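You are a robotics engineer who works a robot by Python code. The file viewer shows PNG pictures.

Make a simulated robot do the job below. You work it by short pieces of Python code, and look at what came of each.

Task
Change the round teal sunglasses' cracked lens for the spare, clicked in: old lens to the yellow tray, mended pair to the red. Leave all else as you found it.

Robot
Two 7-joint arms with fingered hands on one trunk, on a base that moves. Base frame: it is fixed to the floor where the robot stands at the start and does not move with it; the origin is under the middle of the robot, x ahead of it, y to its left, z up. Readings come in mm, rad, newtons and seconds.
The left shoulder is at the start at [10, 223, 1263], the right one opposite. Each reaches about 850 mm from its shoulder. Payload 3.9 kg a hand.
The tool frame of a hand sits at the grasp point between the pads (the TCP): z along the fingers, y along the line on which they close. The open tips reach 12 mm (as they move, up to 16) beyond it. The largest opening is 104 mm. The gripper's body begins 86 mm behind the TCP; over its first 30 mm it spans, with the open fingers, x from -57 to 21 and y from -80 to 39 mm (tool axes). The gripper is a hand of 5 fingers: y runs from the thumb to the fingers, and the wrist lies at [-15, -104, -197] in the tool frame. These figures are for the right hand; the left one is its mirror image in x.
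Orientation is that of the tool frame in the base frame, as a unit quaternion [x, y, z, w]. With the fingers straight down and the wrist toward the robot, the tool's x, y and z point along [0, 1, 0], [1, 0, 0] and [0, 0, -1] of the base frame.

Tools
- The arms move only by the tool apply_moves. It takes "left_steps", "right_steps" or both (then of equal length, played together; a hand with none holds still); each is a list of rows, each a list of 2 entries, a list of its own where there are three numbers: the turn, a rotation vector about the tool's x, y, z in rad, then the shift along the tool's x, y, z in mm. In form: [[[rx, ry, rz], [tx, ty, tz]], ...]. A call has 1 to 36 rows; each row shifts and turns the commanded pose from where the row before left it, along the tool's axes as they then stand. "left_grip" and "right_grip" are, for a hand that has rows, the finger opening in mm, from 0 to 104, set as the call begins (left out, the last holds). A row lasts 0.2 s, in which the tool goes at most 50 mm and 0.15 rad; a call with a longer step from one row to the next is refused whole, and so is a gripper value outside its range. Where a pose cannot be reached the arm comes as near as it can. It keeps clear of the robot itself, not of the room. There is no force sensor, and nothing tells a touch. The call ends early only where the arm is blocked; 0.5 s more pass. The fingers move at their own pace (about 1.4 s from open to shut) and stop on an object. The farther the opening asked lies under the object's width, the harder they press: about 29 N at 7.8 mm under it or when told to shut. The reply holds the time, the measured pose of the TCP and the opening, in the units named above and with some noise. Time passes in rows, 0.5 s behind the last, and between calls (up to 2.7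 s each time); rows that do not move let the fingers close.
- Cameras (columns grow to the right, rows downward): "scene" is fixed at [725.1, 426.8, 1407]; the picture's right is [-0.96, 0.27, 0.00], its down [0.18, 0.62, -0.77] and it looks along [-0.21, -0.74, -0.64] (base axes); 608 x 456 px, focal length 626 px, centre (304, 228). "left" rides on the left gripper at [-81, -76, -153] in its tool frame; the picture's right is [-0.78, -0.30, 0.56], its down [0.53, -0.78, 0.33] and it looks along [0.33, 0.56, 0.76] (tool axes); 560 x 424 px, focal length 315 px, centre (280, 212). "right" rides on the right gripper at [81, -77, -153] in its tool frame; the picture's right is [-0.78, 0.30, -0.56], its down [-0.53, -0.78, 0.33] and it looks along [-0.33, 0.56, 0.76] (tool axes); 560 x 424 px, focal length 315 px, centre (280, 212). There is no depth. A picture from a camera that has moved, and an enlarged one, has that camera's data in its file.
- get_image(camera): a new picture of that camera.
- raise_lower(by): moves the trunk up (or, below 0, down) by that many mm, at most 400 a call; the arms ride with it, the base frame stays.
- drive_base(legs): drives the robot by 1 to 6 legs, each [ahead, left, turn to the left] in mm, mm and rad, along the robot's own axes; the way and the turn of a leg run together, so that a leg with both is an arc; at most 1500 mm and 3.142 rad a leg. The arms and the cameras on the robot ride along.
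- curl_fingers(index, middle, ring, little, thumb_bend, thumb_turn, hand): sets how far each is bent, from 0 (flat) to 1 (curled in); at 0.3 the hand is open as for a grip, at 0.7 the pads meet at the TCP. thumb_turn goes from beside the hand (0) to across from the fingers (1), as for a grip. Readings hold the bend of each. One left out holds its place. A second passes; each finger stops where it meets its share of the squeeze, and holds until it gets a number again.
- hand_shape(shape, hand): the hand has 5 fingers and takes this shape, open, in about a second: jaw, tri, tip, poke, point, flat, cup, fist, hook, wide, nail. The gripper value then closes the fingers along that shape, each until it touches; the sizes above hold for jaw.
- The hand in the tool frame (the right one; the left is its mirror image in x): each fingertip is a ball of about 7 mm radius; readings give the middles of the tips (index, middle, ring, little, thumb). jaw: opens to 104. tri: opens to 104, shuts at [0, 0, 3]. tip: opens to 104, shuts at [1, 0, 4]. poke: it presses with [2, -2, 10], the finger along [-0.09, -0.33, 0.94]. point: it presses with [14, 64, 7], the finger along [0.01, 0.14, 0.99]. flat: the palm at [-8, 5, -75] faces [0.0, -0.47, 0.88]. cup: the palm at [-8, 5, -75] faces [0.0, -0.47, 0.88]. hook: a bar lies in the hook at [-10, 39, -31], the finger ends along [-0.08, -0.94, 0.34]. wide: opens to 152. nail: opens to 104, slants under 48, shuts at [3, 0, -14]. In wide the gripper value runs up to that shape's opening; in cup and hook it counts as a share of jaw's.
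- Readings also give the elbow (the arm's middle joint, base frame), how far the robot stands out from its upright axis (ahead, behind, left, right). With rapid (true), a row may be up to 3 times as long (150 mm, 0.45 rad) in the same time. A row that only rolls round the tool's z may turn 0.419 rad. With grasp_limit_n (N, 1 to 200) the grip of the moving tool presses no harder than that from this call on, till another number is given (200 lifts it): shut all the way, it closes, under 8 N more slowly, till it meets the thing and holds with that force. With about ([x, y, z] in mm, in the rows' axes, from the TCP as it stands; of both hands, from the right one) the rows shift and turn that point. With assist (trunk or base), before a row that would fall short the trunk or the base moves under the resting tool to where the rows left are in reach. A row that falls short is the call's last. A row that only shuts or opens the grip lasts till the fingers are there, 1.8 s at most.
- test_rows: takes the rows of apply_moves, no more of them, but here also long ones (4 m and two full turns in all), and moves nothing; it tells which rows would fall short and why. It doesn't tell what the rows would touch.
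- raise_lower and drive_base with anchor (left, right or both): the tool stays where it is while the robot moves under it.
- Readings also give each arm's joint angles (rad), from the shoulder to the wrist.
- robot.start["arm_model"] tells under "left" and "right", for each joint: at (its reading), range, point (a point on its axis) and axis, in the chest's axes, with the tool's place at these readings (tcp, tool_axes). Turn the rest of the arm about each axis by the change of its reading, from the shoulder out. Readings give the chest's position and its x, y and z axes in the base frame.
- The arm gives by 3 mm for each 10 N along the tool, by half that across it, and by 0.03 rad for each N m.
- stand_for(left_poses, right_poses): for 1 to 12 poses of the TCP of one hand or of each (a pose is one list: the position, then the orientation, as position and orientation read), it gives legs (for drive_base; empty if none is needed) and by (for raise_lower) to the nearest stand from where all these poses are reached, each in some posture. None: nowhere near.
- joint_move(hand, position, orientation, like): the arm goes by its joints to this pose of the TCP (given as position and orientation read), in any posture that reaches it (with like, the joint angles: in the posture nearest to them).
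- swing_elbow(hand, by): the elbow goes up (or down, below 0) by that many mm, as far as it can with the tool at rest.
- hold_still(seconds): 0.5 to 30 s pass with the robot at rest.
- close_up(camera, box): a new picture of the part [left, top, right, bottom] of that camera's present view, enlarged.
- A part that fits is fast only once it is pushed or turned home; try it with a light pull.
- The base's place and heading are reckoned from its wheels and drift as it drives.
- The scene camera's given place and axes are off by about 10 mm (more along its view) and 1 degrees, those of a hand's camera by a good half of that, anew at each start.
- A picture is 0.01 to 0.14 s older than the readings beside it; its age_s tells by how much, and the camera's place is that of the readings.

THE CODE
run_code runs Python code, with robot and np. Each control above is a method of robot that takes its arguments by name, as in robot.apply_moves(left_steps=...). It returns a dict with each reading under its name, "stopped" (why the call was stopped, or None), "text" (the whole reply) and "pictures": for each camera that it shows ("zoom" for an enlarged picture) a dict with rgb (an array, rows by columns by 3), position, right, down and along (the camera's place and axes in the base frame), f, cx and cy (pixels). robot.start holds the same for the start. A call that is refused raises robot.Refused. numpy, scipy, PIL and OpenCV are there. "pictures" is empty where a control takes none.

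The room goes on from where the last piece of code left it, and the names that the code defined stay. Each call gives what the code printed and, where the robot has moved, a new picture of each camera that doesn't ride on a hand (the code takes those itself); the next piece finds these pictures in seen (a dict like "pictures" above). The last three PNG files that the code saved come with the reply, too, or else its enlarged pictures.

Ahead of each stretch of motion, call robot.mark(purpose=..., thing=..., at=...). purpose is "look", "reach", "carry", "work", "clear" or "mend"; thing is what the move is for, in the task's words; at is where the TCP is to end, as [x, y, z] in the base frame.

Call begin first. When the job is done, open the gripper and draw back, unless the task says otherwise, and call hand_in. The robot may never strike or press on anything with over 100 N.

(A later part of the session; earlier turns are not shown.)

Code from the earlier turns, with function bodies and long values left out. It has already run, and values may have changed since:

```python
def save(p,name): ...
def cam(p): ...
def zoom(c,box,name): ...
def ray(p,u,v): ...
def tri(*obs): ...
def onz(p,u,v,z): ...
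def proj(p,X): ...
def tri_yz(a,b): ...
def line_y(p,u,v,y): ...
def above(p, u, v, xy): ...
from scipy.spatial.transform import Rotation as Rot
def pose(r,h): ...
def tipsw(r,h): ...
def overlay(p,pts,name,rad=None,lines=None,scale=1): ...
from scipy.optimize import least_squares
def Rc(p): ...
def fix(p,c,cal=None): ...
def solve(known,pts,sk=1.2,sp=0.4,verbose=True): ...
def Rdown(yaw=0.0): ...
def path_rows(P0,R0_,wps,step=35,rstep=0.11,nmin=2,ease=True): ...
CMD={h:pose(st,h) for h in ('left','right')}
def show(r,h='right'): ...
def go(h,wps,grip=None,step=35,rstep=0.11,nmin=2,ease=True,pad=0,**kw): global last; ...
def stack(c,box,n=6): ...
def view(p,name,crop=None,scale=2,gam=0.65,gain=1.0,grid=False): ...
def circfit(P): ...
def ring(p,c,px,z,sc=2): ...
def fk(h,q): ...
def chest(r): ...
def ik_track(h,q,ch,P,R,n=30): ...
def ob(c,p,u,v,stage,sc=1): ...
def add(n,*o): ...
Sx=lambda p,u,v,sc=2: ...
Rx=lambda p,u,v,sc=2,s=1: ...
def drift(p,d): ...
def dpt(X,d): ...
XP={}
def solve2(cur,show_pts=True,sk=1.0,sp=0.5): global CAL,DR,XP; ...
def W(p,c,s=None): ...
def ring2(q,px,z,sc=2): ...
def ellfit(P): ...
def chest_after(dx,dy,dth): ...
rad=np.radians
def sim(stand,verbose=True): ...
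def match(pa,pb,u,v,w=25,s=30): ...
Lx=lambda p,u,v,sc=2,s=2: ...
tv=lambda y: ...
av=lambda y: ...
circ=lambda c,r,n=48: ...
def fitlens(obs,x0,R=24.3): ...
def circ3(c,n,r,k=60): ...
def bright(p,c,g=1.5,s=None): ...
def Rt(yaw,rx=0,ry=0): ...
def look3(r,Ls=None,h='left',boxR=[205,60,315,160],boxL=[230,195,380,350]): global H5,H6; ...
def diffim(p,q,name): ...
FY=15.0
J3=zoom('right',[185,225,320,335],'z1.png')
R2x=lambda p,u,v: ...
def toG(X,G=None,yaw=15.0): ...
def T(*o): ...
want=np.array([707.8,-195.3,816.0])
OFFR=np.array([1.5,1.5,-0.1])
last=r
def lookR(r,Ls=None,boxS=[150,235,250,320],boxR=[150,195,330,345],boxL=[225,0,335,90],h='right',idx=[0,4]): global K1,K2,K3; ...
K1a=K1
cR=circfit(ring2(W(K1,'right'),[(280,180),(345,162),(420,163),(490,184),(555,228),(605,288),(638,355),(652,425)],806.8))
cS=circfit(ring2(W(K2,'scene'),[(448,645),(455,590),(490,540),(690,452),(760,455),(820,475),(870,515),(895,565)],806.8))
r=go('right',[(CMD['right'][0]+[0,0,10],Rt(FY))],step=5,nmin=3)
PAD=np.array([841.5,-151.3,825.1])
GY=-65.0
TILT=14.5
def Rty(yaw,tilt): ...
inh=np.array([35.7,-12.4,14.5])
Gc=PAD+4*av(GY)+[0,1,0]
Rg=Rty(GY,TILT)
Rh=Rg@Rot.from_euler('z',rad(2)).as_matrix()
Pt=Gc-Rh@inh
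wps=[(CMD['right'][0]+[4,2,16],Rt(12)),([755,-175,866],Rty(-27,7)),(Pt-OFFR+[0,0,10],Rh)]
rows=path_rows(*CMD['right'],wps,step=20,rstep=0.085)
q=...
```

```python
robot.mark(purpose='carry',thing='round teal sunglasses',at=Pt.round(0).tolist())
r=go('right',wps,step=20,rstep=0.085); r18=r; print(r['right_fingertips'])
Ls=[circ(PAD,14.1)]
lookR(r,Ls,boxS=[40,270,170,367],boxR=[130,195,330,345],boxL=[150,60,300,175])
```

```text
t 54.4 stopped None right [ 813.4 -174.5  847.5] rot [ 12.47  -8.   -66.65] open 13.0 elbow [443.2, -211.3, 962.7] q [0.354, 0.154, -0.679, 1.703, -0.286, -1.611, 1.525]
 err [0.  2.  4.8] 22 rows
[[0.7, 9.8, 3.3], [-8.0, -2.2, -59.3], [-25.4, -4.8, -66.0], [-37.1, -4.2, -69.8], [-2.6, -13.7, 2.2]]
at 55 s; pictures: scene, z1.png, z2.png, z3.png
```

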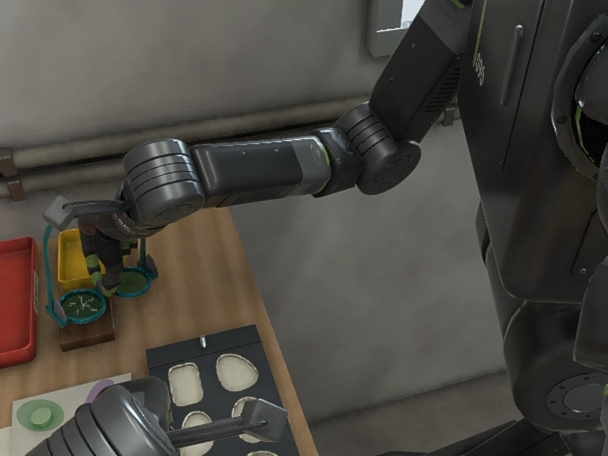

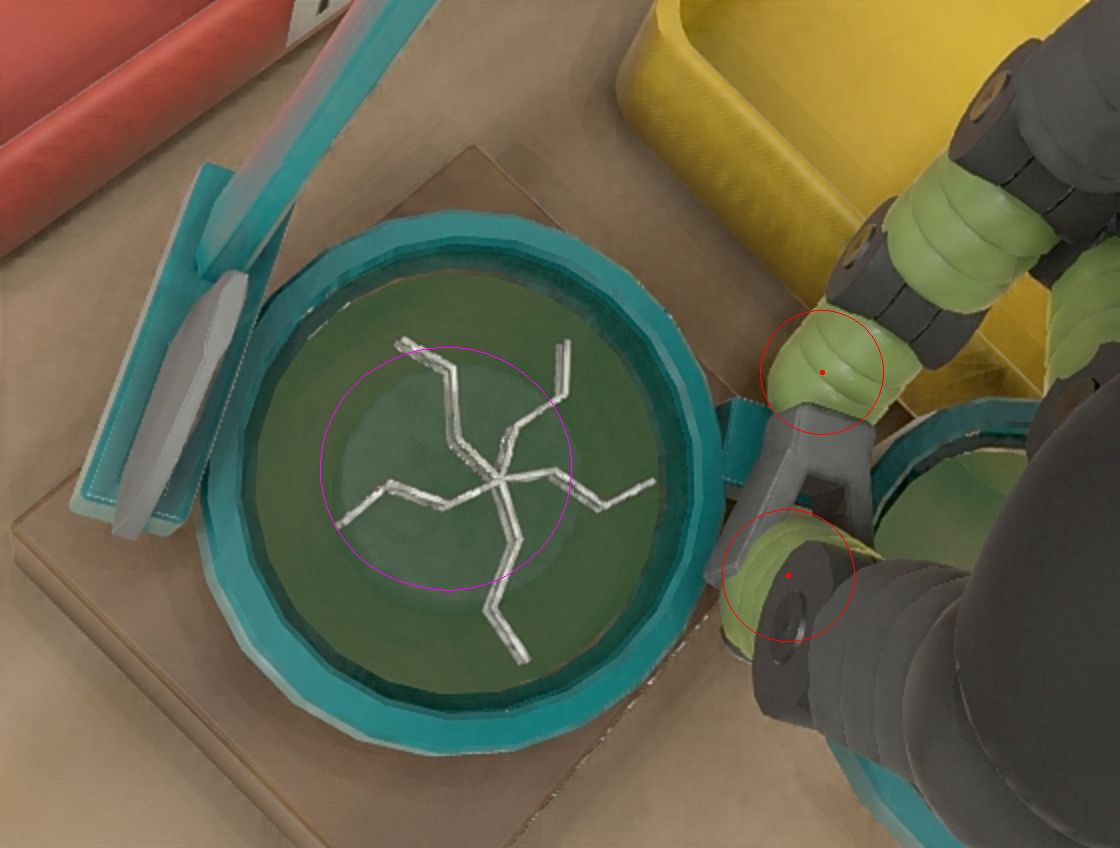

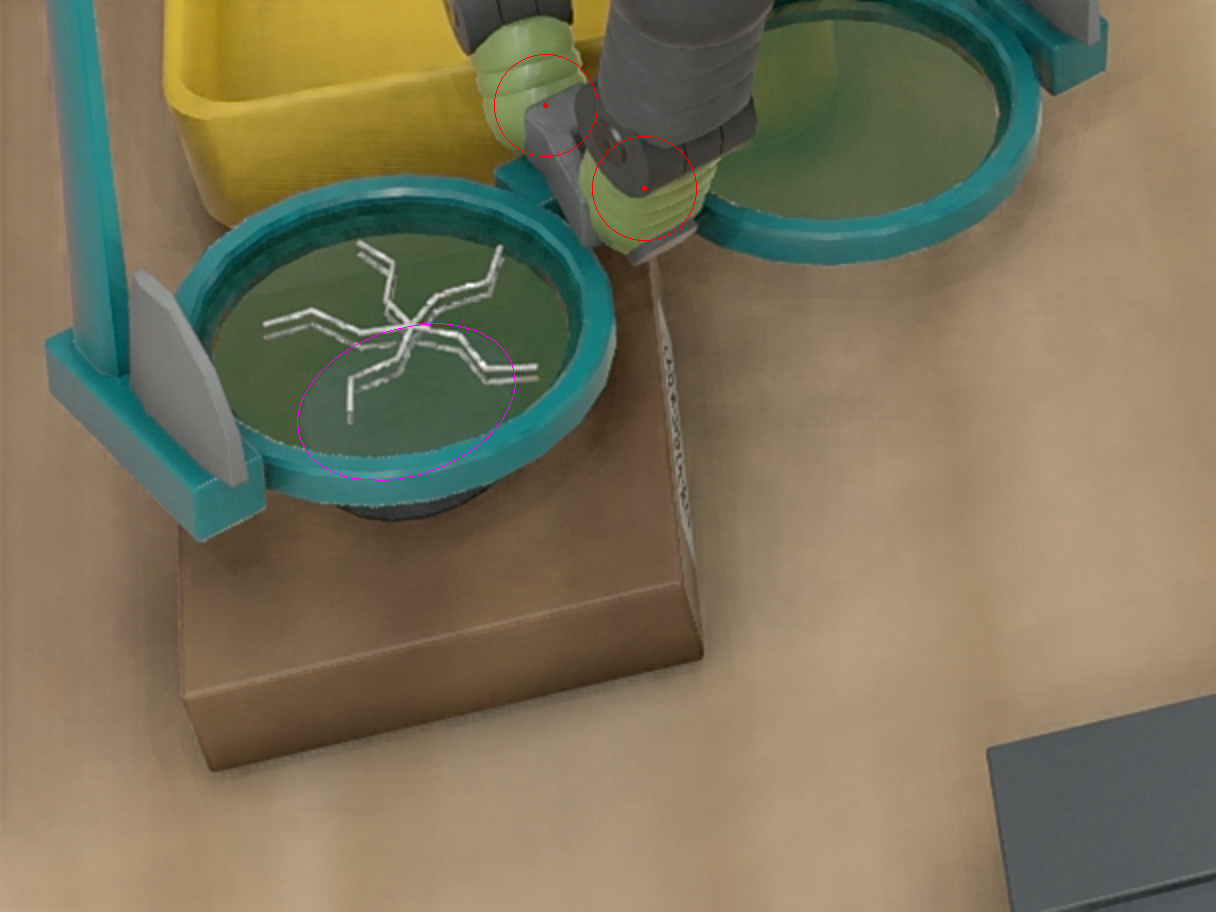

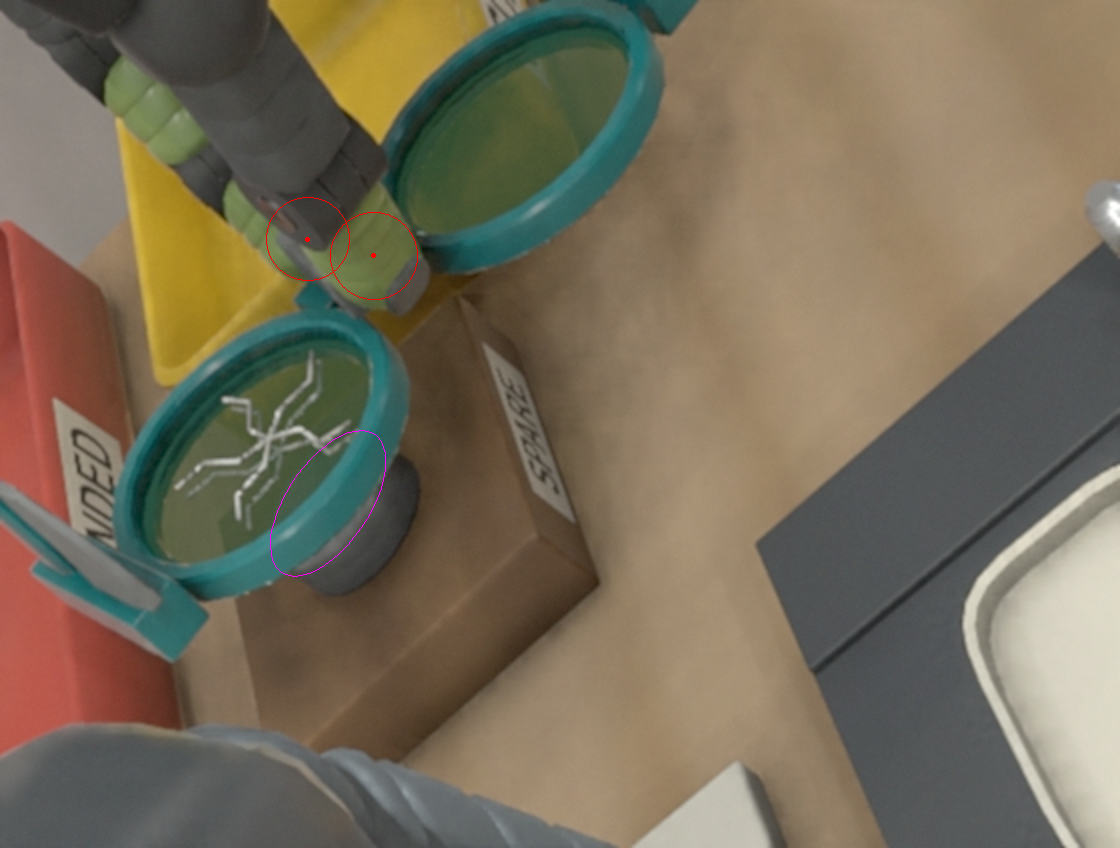

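```python
GM={n:toG(XP[n]).astype(float) for n in ('cE1','cE2','cE3','cD1','cB2','cB3','cA3','tipL')}
GM['c0']=toG(onz(W(J3,'right'),558/2,484/2,804.0))
GM.update(Lo_m1=np.array([36.2,-13.9,9.2]),Lo_m0=np.array([36.2,-13.9,0]),Lo_p1=np.array([36.2,20.1,9.2]),Lo_p0=np.array([36.2,20.1,0]),Li_m1=np.array([27.6,-13.9,9.2]),Li_m0=np.array([27.6,-13.9,0]),
 Ri_m1=np.array([-97.1,-13.9,9.2]),Ri_m0=np.array([-97.1,-13.9,0]),Ri_p1=np.array([-97.1,20.1,9.2]),Ro_m1=np.array([-105.7,-13.9,9.2]),Ro_m0=np.array([-105.7,-13.9,0]),Ro_p1=np.array([-105.7,20.1,9.2]),
 ap_p=np.array([-30.8,14.2,15.0]),ap_m=np.array([-38.8,14.2,15.0]),br_p=np.array([-26.4,15.3,5.7]),br_m=np.array([-43.2,15.3,5.7]))
print(GM['c0'],GM['cE3'],GM['cB3'],GM['cA3'])
def RG(yaw): return np.array([av(yaw),tv(yaw),[0,0,1.]]).T   # columns a,t,up (left-handed)
def gw(x,g):  # x: centre(3), rotvec(3) applied to yaw-0 frame
    return x[:3]+Rot.from_rotvec(x[3:6]).as_matrix()@RG(0)@g
def align(q,obs):
    # turn the camera slightly so known landmarks match
    def f(w):
        p=dict(q);R=Rc(q)@Rot.from_rotvec([w[0],w[1],0]).as_matrix();p['right'],p['down'],p['along']=R.T
        return np.concatenate([proj(p,X)-np.array(uv)/2 for X,uv in obs])
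    s=least_squares(f,[0,0]);p=dict(q);R=Rc(q)@Rot.from_rotvec([s.x[0],s.x[1],0]).as_matrix();p['right'],p['down'],p['along']=R.T
    print('align',np.degrees(s.x).round(2),'res',s.fun.round(1)); return p
def fitframe(views,x0):
    def f(x):
        out=[]
        for q,d in views:
            for n,uv in d.items():
                X=gw(x,GM[n]); out+=list((proj(q,X)-np.array(uv)/2)*((X-q['position'])@q['along'])/q['f'])
        return np.array(out)
    s=least_squares(f,x0,loss='soft_l1'); x=s.x; M=Rot.from_rotvec(x[3:]).as_matrix()@RG(0)
    print('centre',x[:3].round(1),'yaw',np.degrees(np.arctan2(M[1,1],M[0,1])).round(1),'a rises',np.degrees(np.arcsin(M[2,0])).round(1),'t rises',np.degrees(np.arcsin(M[2,1])).round(1),'res',s.fun.round(1))
    return x
qS=W(K2,'scene'); qL=align(W(K3,'left'),[(XP['b_nl'],(541,538)),(XP['b_nl0'],(599,582)),(XP['b_nr'],(462,301))])
qR=align(W(K1,'right'),[(XP['b_fr'],(473,145)),(XP['b_fl'],(13,527))])
vS=dict(c0=(412,326),cB2=(389,262),cB3=(359,241),cA3=(500,246),cE2=(486,368),cE3=(538,367),Lo_m1=(195,503),Lo_m0=(202,541),Lo_p1=(46,343),Li_m1=(262,457),Li_m0=(265,510),Ri_m1=(1054,51),Ri_m0=(1057,94),Ro_m1=(1107,22),Ro_m0=(1106,69))
vL=dict(c0=(270,437),cB3=(223,399),cA3=(312,352),cE3=(351,424),Lo_m0=(173,660),Lo_p1=(32,568),Li_m0=(208,620),Ri_m0=(666,35))
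vR=dict(c0=(501,478),cB2=(566,395),cB3=(568,340),cA3=(655,481),cE2=(492,608),cE3=(529,661),Lo_p1=(207,163),Lo_m1=(85,495),ap_p=(804,405),ap_m=(873,427))
x0=np.r_[Gc,0,0,rad(-65)]
xf=fitframe([(qS,vS),(qL,vL),(qR,vR)],x0)
xf2=fitframe([(qS,vS),(qL,vL)],x0)
```

```text
[-2.8  0.2  2.8] [ -9.8 -17.5   4.7] [-6.  16.5  3.9] [-19.1   4.1   4.4]
align [ 0.01 -0.07] res [-0.7  0.2  1.8  1.5 -1.  -1.6]
align [ 0.44 -0.56] res [ 2.3 -0.3 -1.9  0.1]
centre [ 840.1 -146.6  839.7] yaw -57.7 a rises 8.2 t rises 5.9 res [-0.3 -0.3  0.7 -0.2  0.1 -0.3  0.  -0.2 -0.1 -0.2 -0.4 -0.3  0.5 -1.7
  0.2 -0.2  0.4 -0.7 -0.2  0.1 -0.  -0.3  0.5 -0.5 -0.1  0.1  0.  -0.
 -0.1  0.1 -0.1  0.8  0.3  0.3 -0.2  0.3 -0.5  0.1  0.8  0.5  0.2  0.6
  0.5  0.1  0.9  0.2 -0.2 -0.2 -0.1 -0.2  0.1 -0.3  0.  -0.  -0.2  0.2
 -0.5  0.3 -0.7 -0.1 -1.1  0.2  0.7 -0.2  0.3 -0.2]
centre [ 840.  -145.8  840.3] yaw -57.6 a rises 8.2 t rises 6.0 res [-0.2 -0.2  0.6 -0.1  0.1 -0.2  0.  -0.1 -0.  -0.1 -0.3 -0.2  0.6 -1.5
  0.3 -0.   0.4 -0.5 -0.1  0.2  0.  -0.2  0.6 -0.5 -0.1  0.1  0.  -0.
 -0.1  0.1 -0.4  0.8 -0.1  0.3 -0.5  0.3 -0.7  0.2  0.6  0.6 -0.2  0.7
  0.3  0.2  0.7  0.1]
at 55 s; pictures: none, as the robot has not moved
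```

```python
def frame_lines(x):
    L=[]
    for c in (0,-69.4):
        for z in (0,5.6): L.append([gw(x,np.array([c+27.6*np.cos(t),27.6*np.sin(t),z])) for t in np.linspace(0,2*np.pi,40)])
    return L
O1=zoom('scene',[45,215,175,312],'z1.png')
tray=[XP[n] for n in ('y_fl','y_nl','ynr','yfr','y_fl')]
overlay(bright(O1,'scene',1.4),[],'z1.png',lines=[tray],scale=2)
O2=zoom('left',[160,20,270,125],'z2.png'); overlay(bright(O2,'left',1.2),[],'z2.png',lines=[tray],scale=2)
O3=robot.get_image(camera='right')['pictures']['right']; overlay(bright(O3,'right',1.2),[],'z3.png',lines=[tray],scale=2)
```

```text
at 55 s; pictures: z1.png, z2.png, z3.png
```

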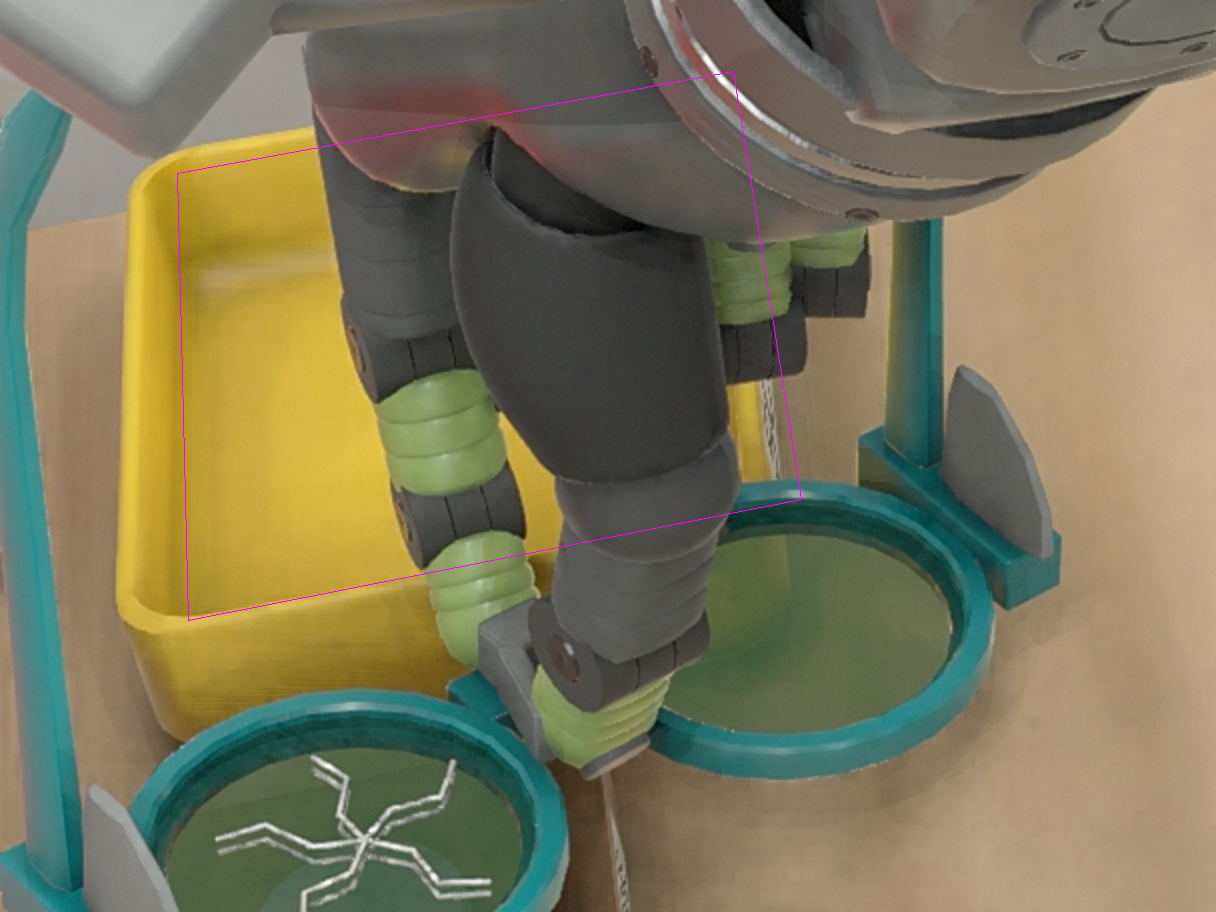

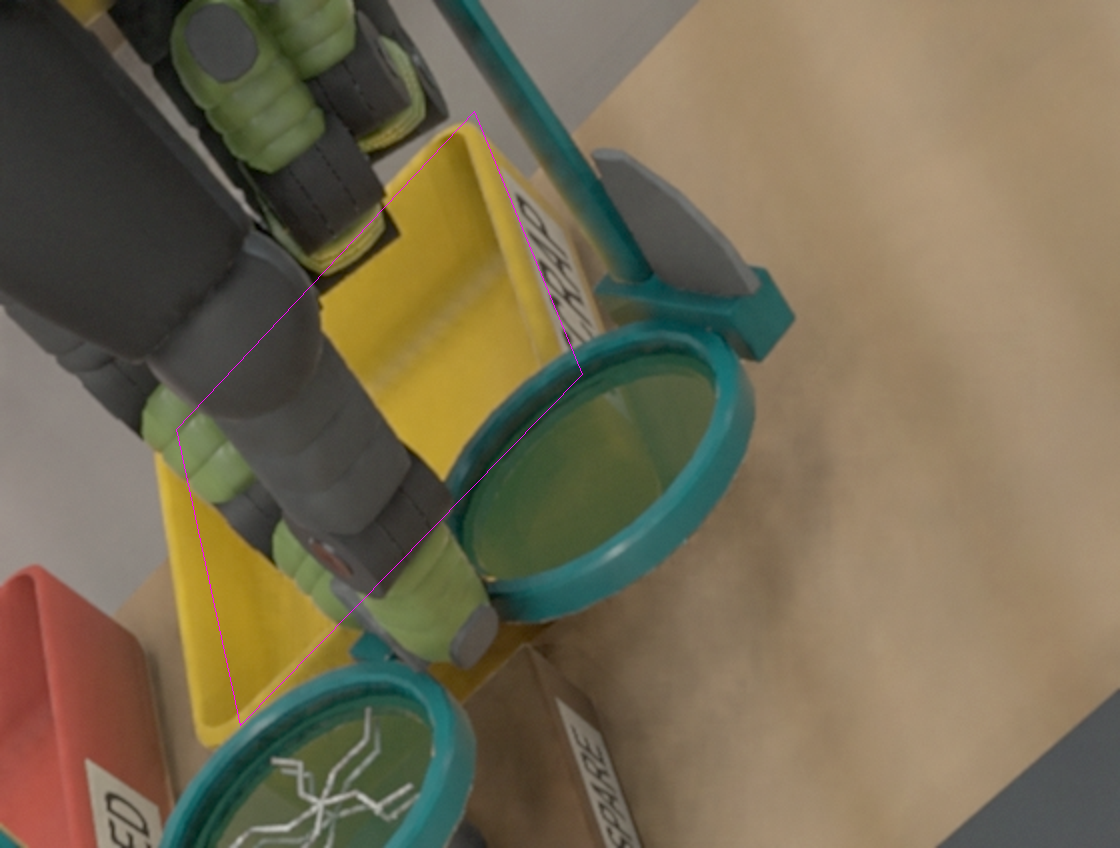

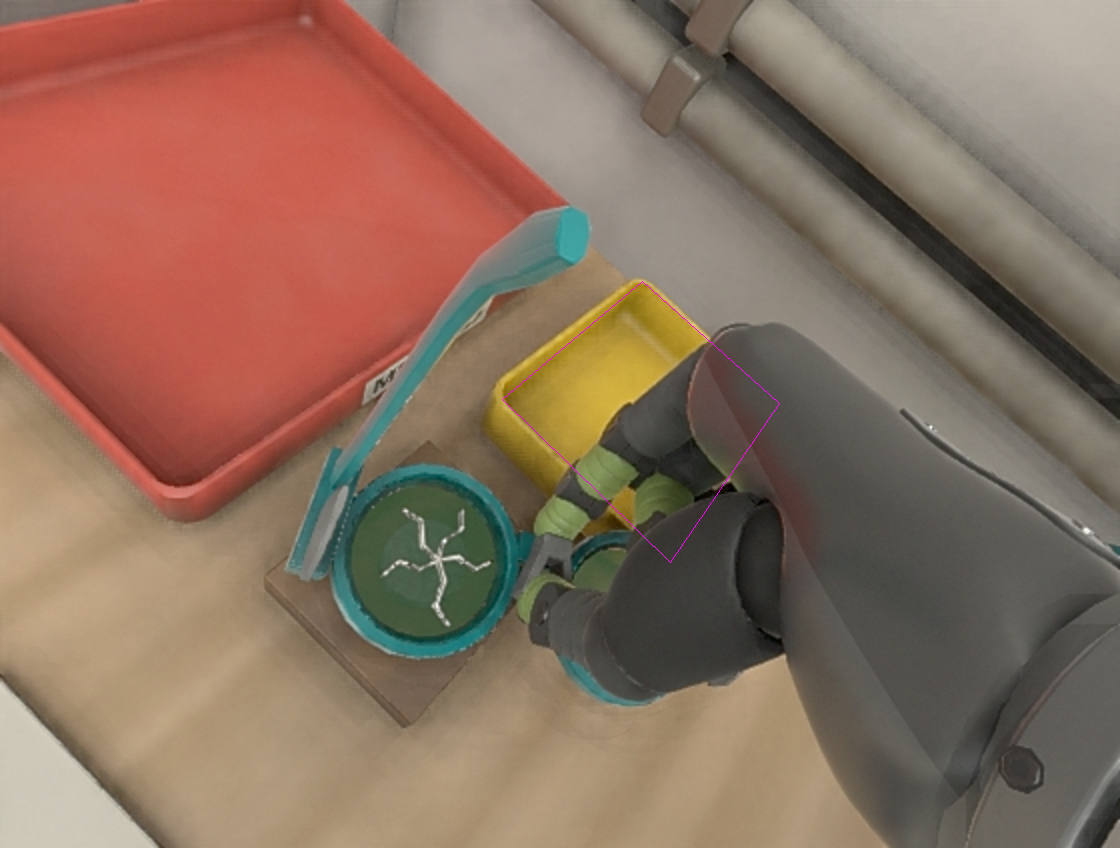

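```python
def xpose(c,yaw,tilt,pitch=0):
    R=Rot.from_euler('z',rad(yaw))*Rot.from_euler('x',rad(tilt))*Rot.from_euler('y',rad(-pitch))
    return np.r_[c,R.as_rotvec()]
def hand_for(xnow,xwant,P,R):
    D=(Rot.from_rotvec(xwant[3:])*Rot.from_rotvec(xnow[3:]).inv()).as_matrix()
    return xwant[:3]+D@(P-xnow[:3]),D@R
xw=xpose([843,-146.5,840.0],-66,8.2,4)
Pn,Rn=hand_for(xf,xw,*CMD['right']); print(Pn,CMD['right'][0])
robot.mark(purpose='mend',thing='round teal sunglasses',at=Pn.round(0).tolist())
r=go('right',[(Pn,Rn)],step=5,rstep=0.05,nmin=3,pad=1); r19=r; print(r['right_fingertips'])
lookR(r,Ls,boxS=[40,270,170,367],boxR=[130,195,330,345],boxL=[150,60,300,175])
```

```text
[ 811.99260901 -171.99659986  842.6094098 ] [ 813.36036837 -176.52110398  842.69666689]
t 56.1 stopped None right [ 812.5 -171.6  841.9] rot [ 13.46  -7.17 -75.35] open 12.7 elbow [447.5, -187.3, 960.7] q [0.354, 0.084, -0.649, 1.655, -0.34, -1.686, 1.618]
 err [ 0.5  0.4 -0.7] 5 rows
[[0.7, 9.8, 3.3], [-8.0, -2.2, -59.3], [-25.4, -4.8, -66.0], [-37.1, -4.2, -69.8], [-2.6, -13.7, 2.2]]
at 56 s; pictures: scene, z1.png, z2.png, z3.png
```

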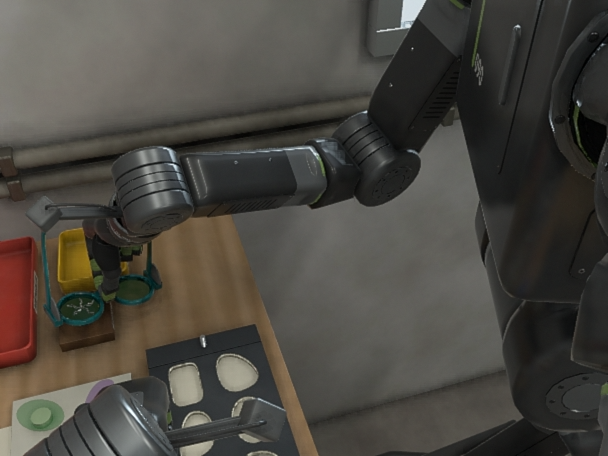

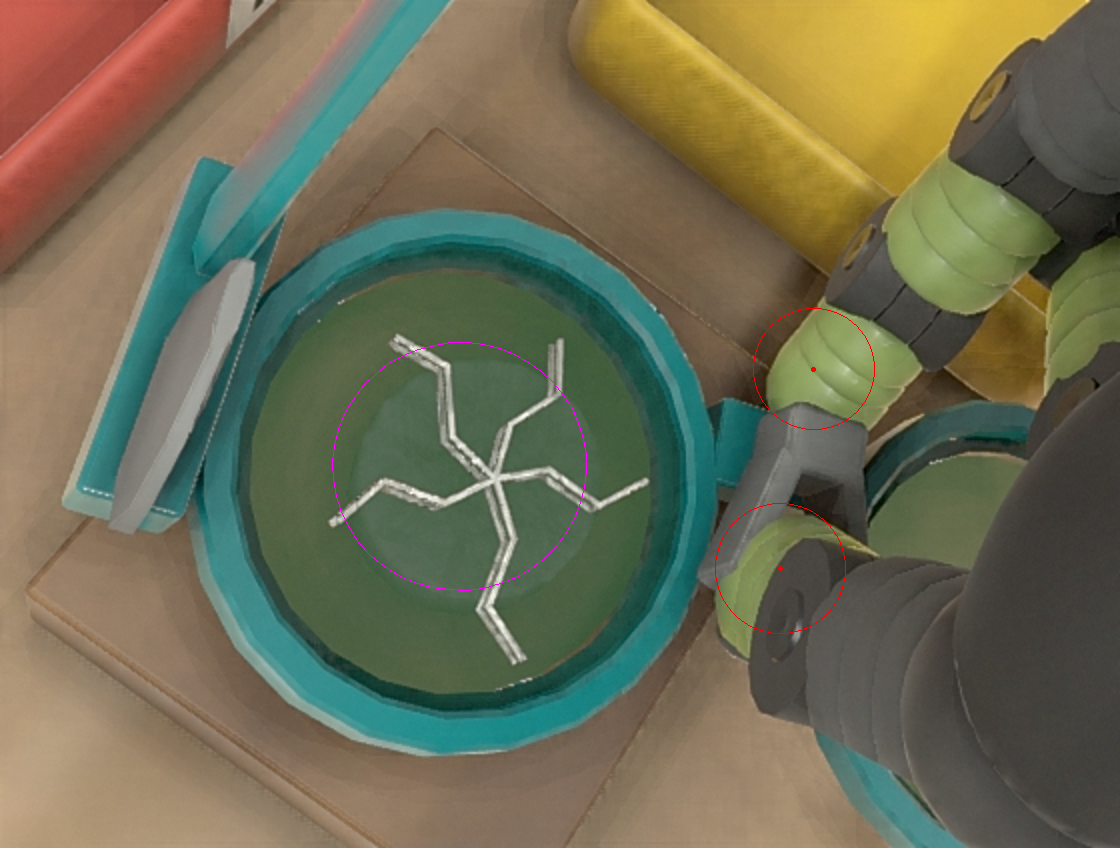

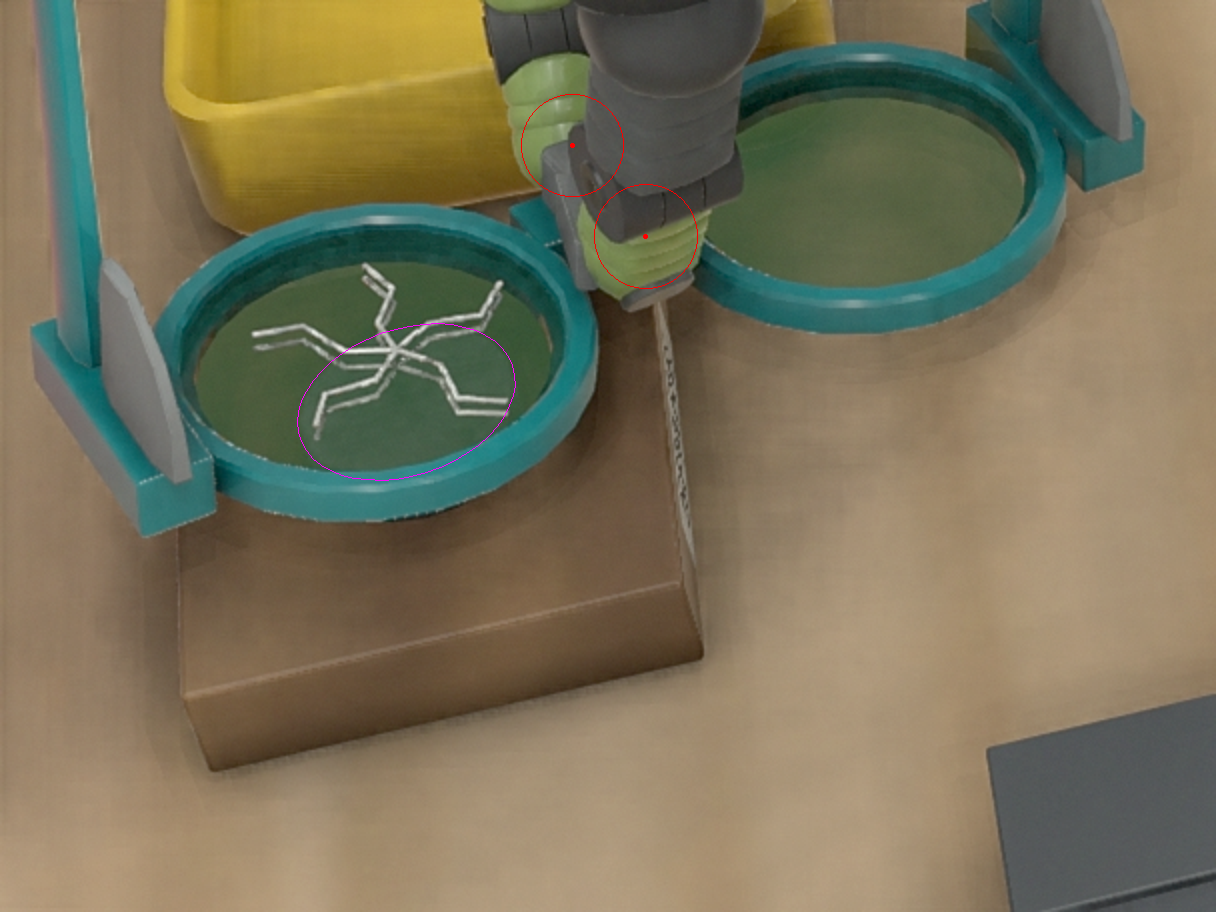

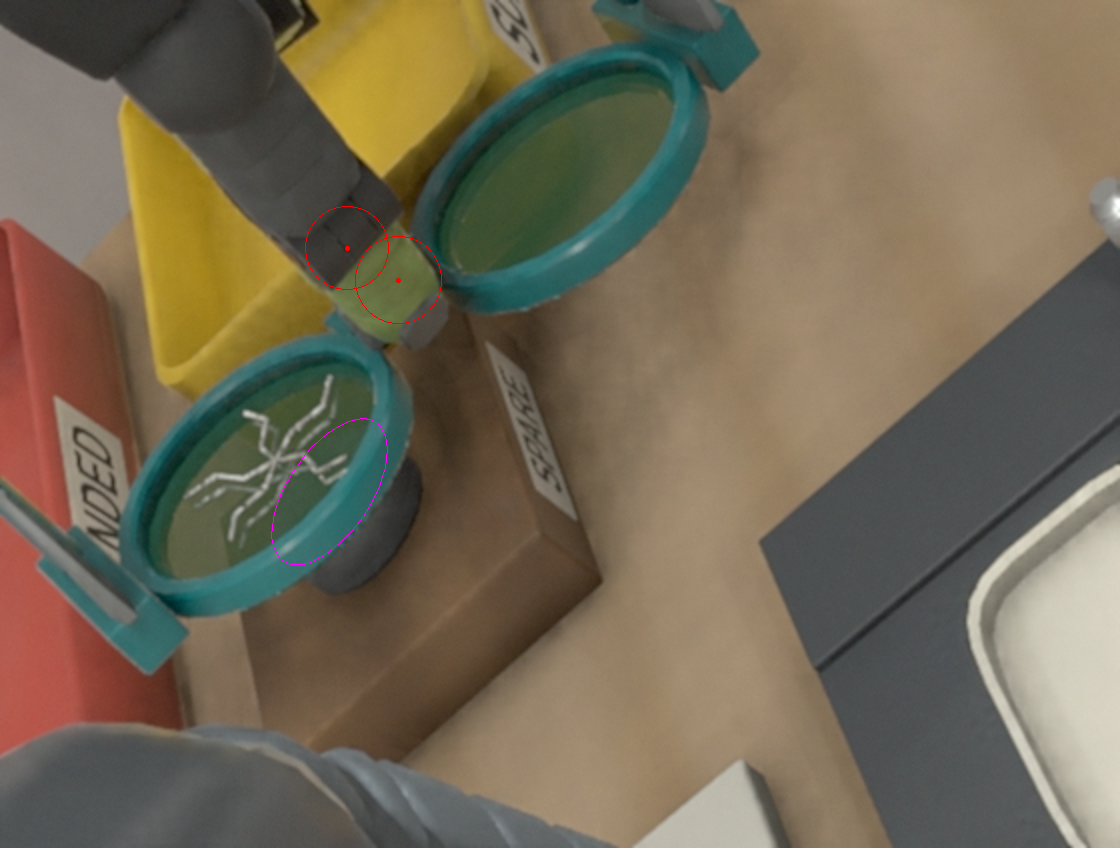

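```python
qS=W(K2,'scene'); qL=align(W(K3,'left'),[(XP['b_nl'],(543,537)),(XP['b_nl0'],(602,581))])
qR=align(W(K1,'right'),[(XP['b_fr'],(436,128)),(XP['b_fl'],(27,587))])
vS=dict(c0=(396,351),cB2=(391,290),cB3=(364,264),cA3=(500,282),cE2=(458,397),cE3=(507,400),Lo_m1=(135,491),Lo_m0=(142,535),Lo_p1=(31,327),Li_m1=(211,456),Li_m0=(214,512),Ri_m1=(1082,141),Ri_m0=(1084,191),Ro_m1=(1143,117),Ro_m0=(1141,168))
vL=dict(c0=(277,460),cB3=(245,411),cA3=(330,376),cE3=(347,456),Lo_m0=(150,674),Lo_p1=(39,564),Li_m0=(187,633),Ri_m0=(723,91),Ro_m0=(759,50))
vR=dict(c0=(495,477),cB2=(559,393),cB3=(561,339),cA3=(648,481),cE2=(487,608),cE3=(523,660),Lo_p1=(202,157),Lo_m1=(78,488),ap_p=(798,404),ap_m=(865,428))
xf=fitframe([(qS,vS),(qL,vL),(qR,vR)],xw)
c=PAD+3.5*av(-66)+[0,1.5,0]; c[2]=827.6
xw=xpose(c,-66.5,14.5,0); print(c)
Pn,Rn=hand_for(xf,xw,*CMD['right']); print(Pn,CMD['right'][0])
print(robot.test_rows(right_steps=path_rows(*CMD['right'],[(Pn,Rn)],step=3,rstep=0.04))['text'])
```

```text
align [ 0.22 -0.04] res [-1.  -0.7  1.   0.7]
align [ 0.38 -0.62] res [ 1.5 -0.6 -1.2  0.4]
centre [ 842.9 -146.2  836.6] yaw -66.0 a rises 10.1 t rises 1.5 res [-0.1 -0.4  0.3 -0.6  0.2 -0.2 -0.1 -0.3 -0.1 -0.3 -0.3 -0.3  1.  -1.1
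  0.8 -0.   0.6 -0.2 -0.1  0.2  0.1 -0.2  0.9 -0.2  0.5 -0.3  0.   0.3
  0.1  0.2 -0.2  0.4  0.2  0.6 -0.2  0.4 -0.7  0.2  0.4  0.2 -0.   0.3
  0.5  0.6 -0.  -0.1 -0.   0.6 -0.3 -0.2 -0.1  0.   0.  -0.1 -0.1 -0.1
 -0.3 -0.1 -0.4  0.1 -0.3  0.1 -0.5 -0.   0.4 -0.1 -0.  -0.4]
[ 844.6974091  -148.37642175  827.6       ]
[ 813.34709005 -174.20587467  830.28316164] [ 811.99260901 -171.99659986  842.6094098 ]
every row is in reach
right fingertips at the last pose, as now bent (base frame): [[818.0, -182.0, 827.0], [789.0, -181.0, 884.0], [770.0, -183.0, 885.0], [758.0, -186.0, 885.0], [809.0, -160.0, 829.0]]
at 56 s; pictures: scene
```

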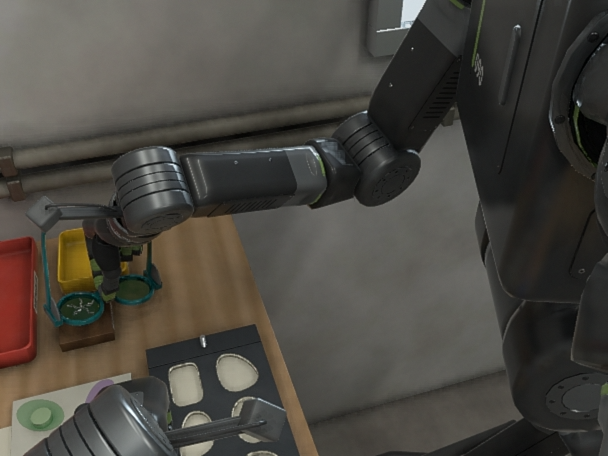

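```python
robot.mark(purpose='carry',thing='round teal sunglasses',at=Pn.round(0).tolist())
r=go('right',[(Pn,Rn)],step=3,rstep=0.04,pad=1); r20=r; print(r['right_fingertips'])
lookR(r,Ls+frame_lines(xw),boxS=[40,270,170,367],boxR=[130,195,330,345],boxL=[150,60,300,175],idx=None)
```

```text
t 57.8 stopped None right [ 813.1 -172.4  832.3] rot [ 18.33  -8.15 -75.67] open 12.7 elbow [439.2, -206.4, 959.7] q [0.344, 0.15, -0.679, 1.669, -0.265, -1.609, 1.716]
 err [-0.2  1.8  2. ] 7 rows
[[0.7, 9.8, 3.3], [-8.0, -2.2, -59.3], [-25.4, -4.8, -66.0], [-37.1, -4.2, -69.8], [-2.4, -13.9, 1.6]]
at 58 s; pictures: scene, z1.png, z2.png, z3.png
```

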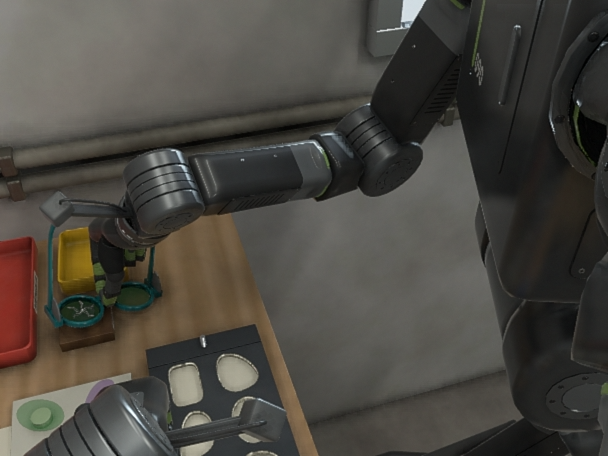

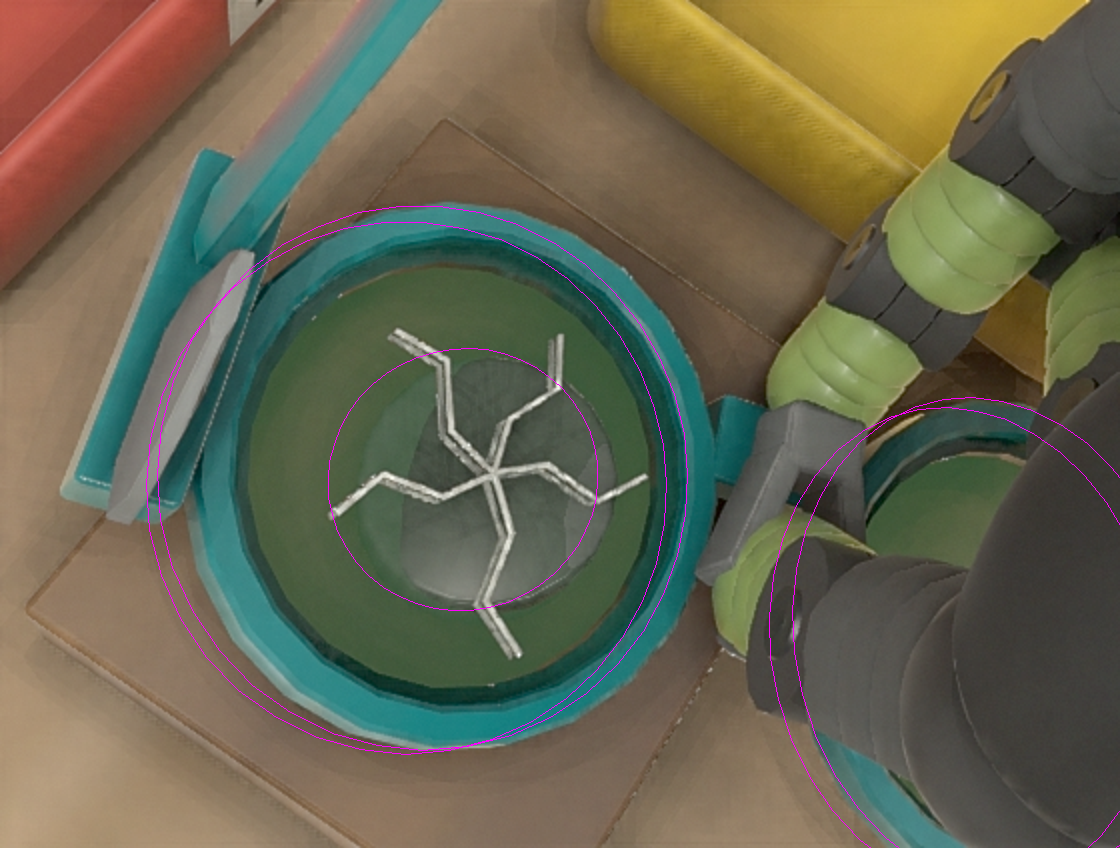

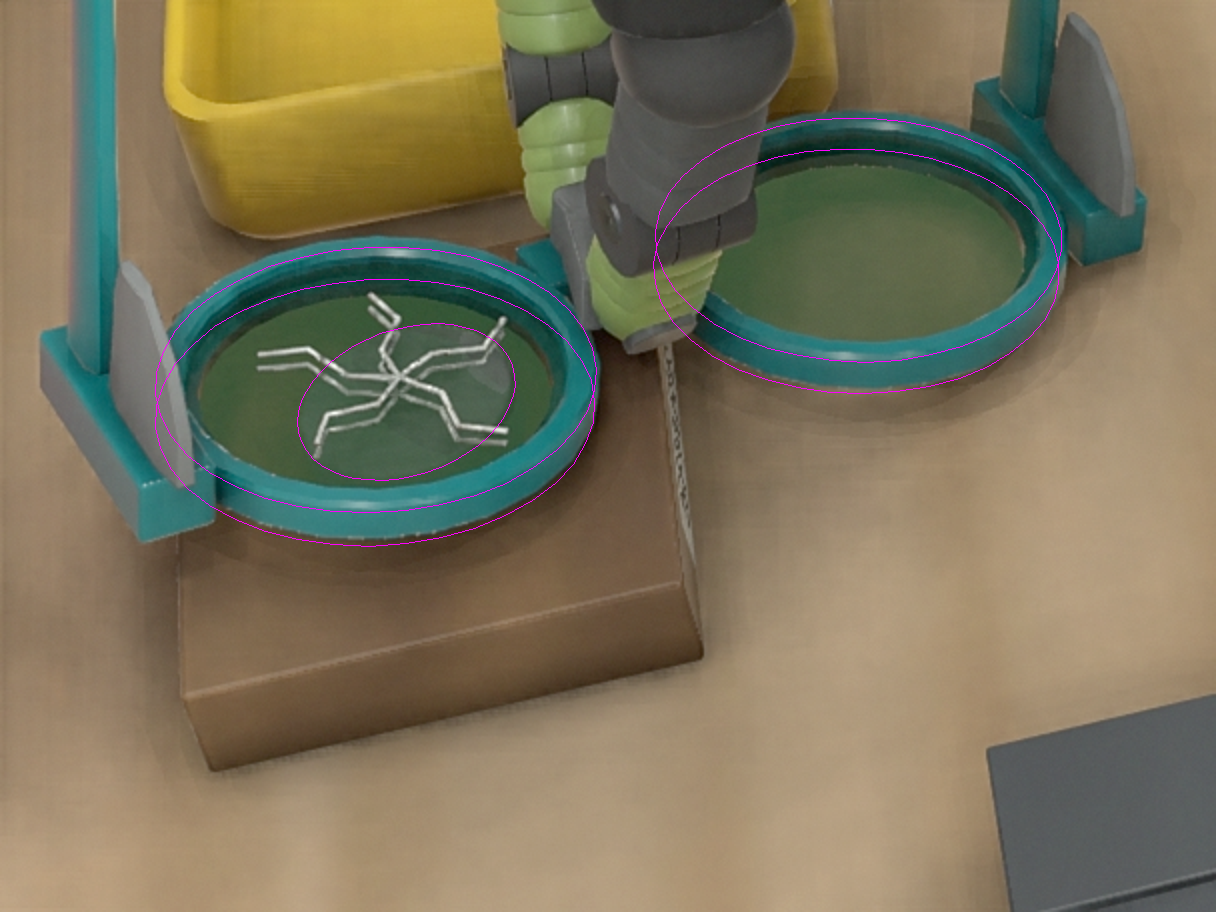

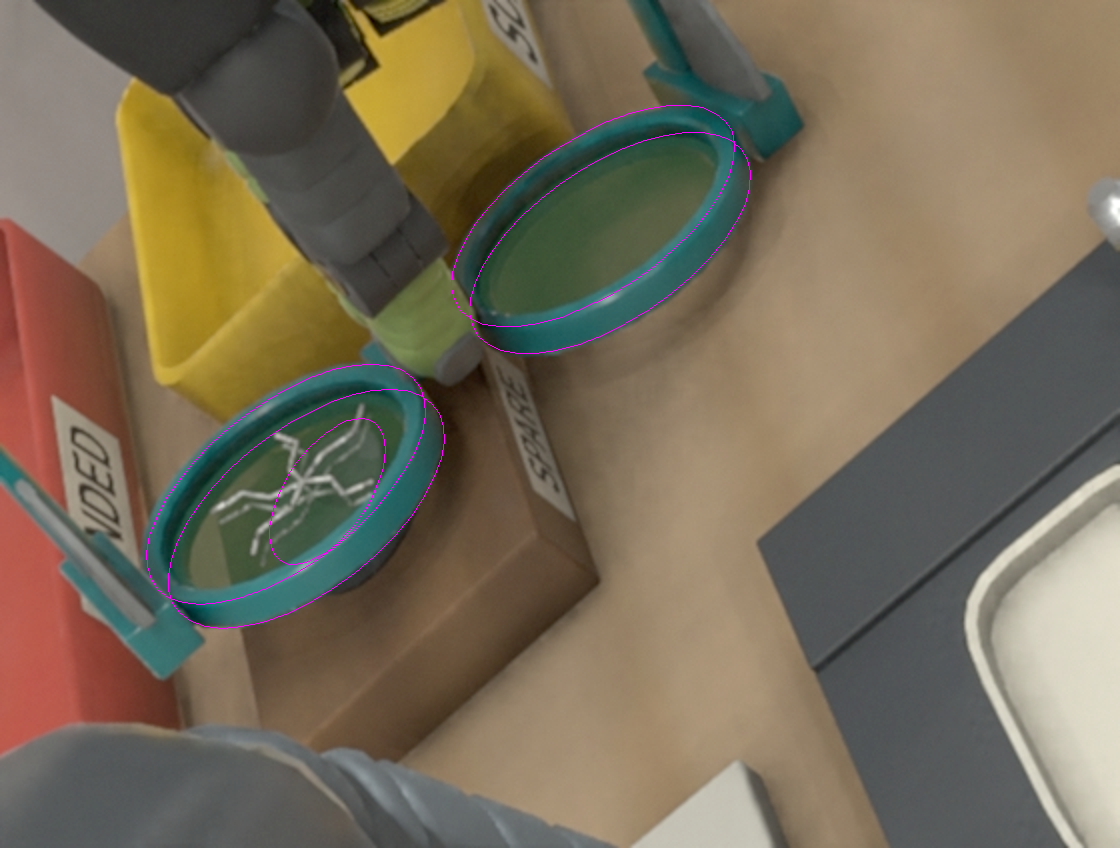

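```python
robot.mark(purpose='clear',thing='round teal sunglasses',at=[835,-153,866])
r=robot.apply_moves(right_steps=[[[0,0,0],[0,0,0]]],right_grip=32); last=r; show(r)
lookR(r,Ls+frame_lines(xw),boxS=[40,270,170,367],boxR=[130,195,330,345],boxL=[150,60,300,175],idx=None)
```

```text
t 59.3 stopped None right [ 812.2 -173.3  830.8] rot [ 18.15  -7.98 -75.68] open 32.3 elbow [440.2, -204.5, 960.2] q [0.344, 0.148, -0.679, 1.665, -0.265, -1.607, 1.716]
at 59 s; pictures: scene, z1.png, z2.png, z3.png
```

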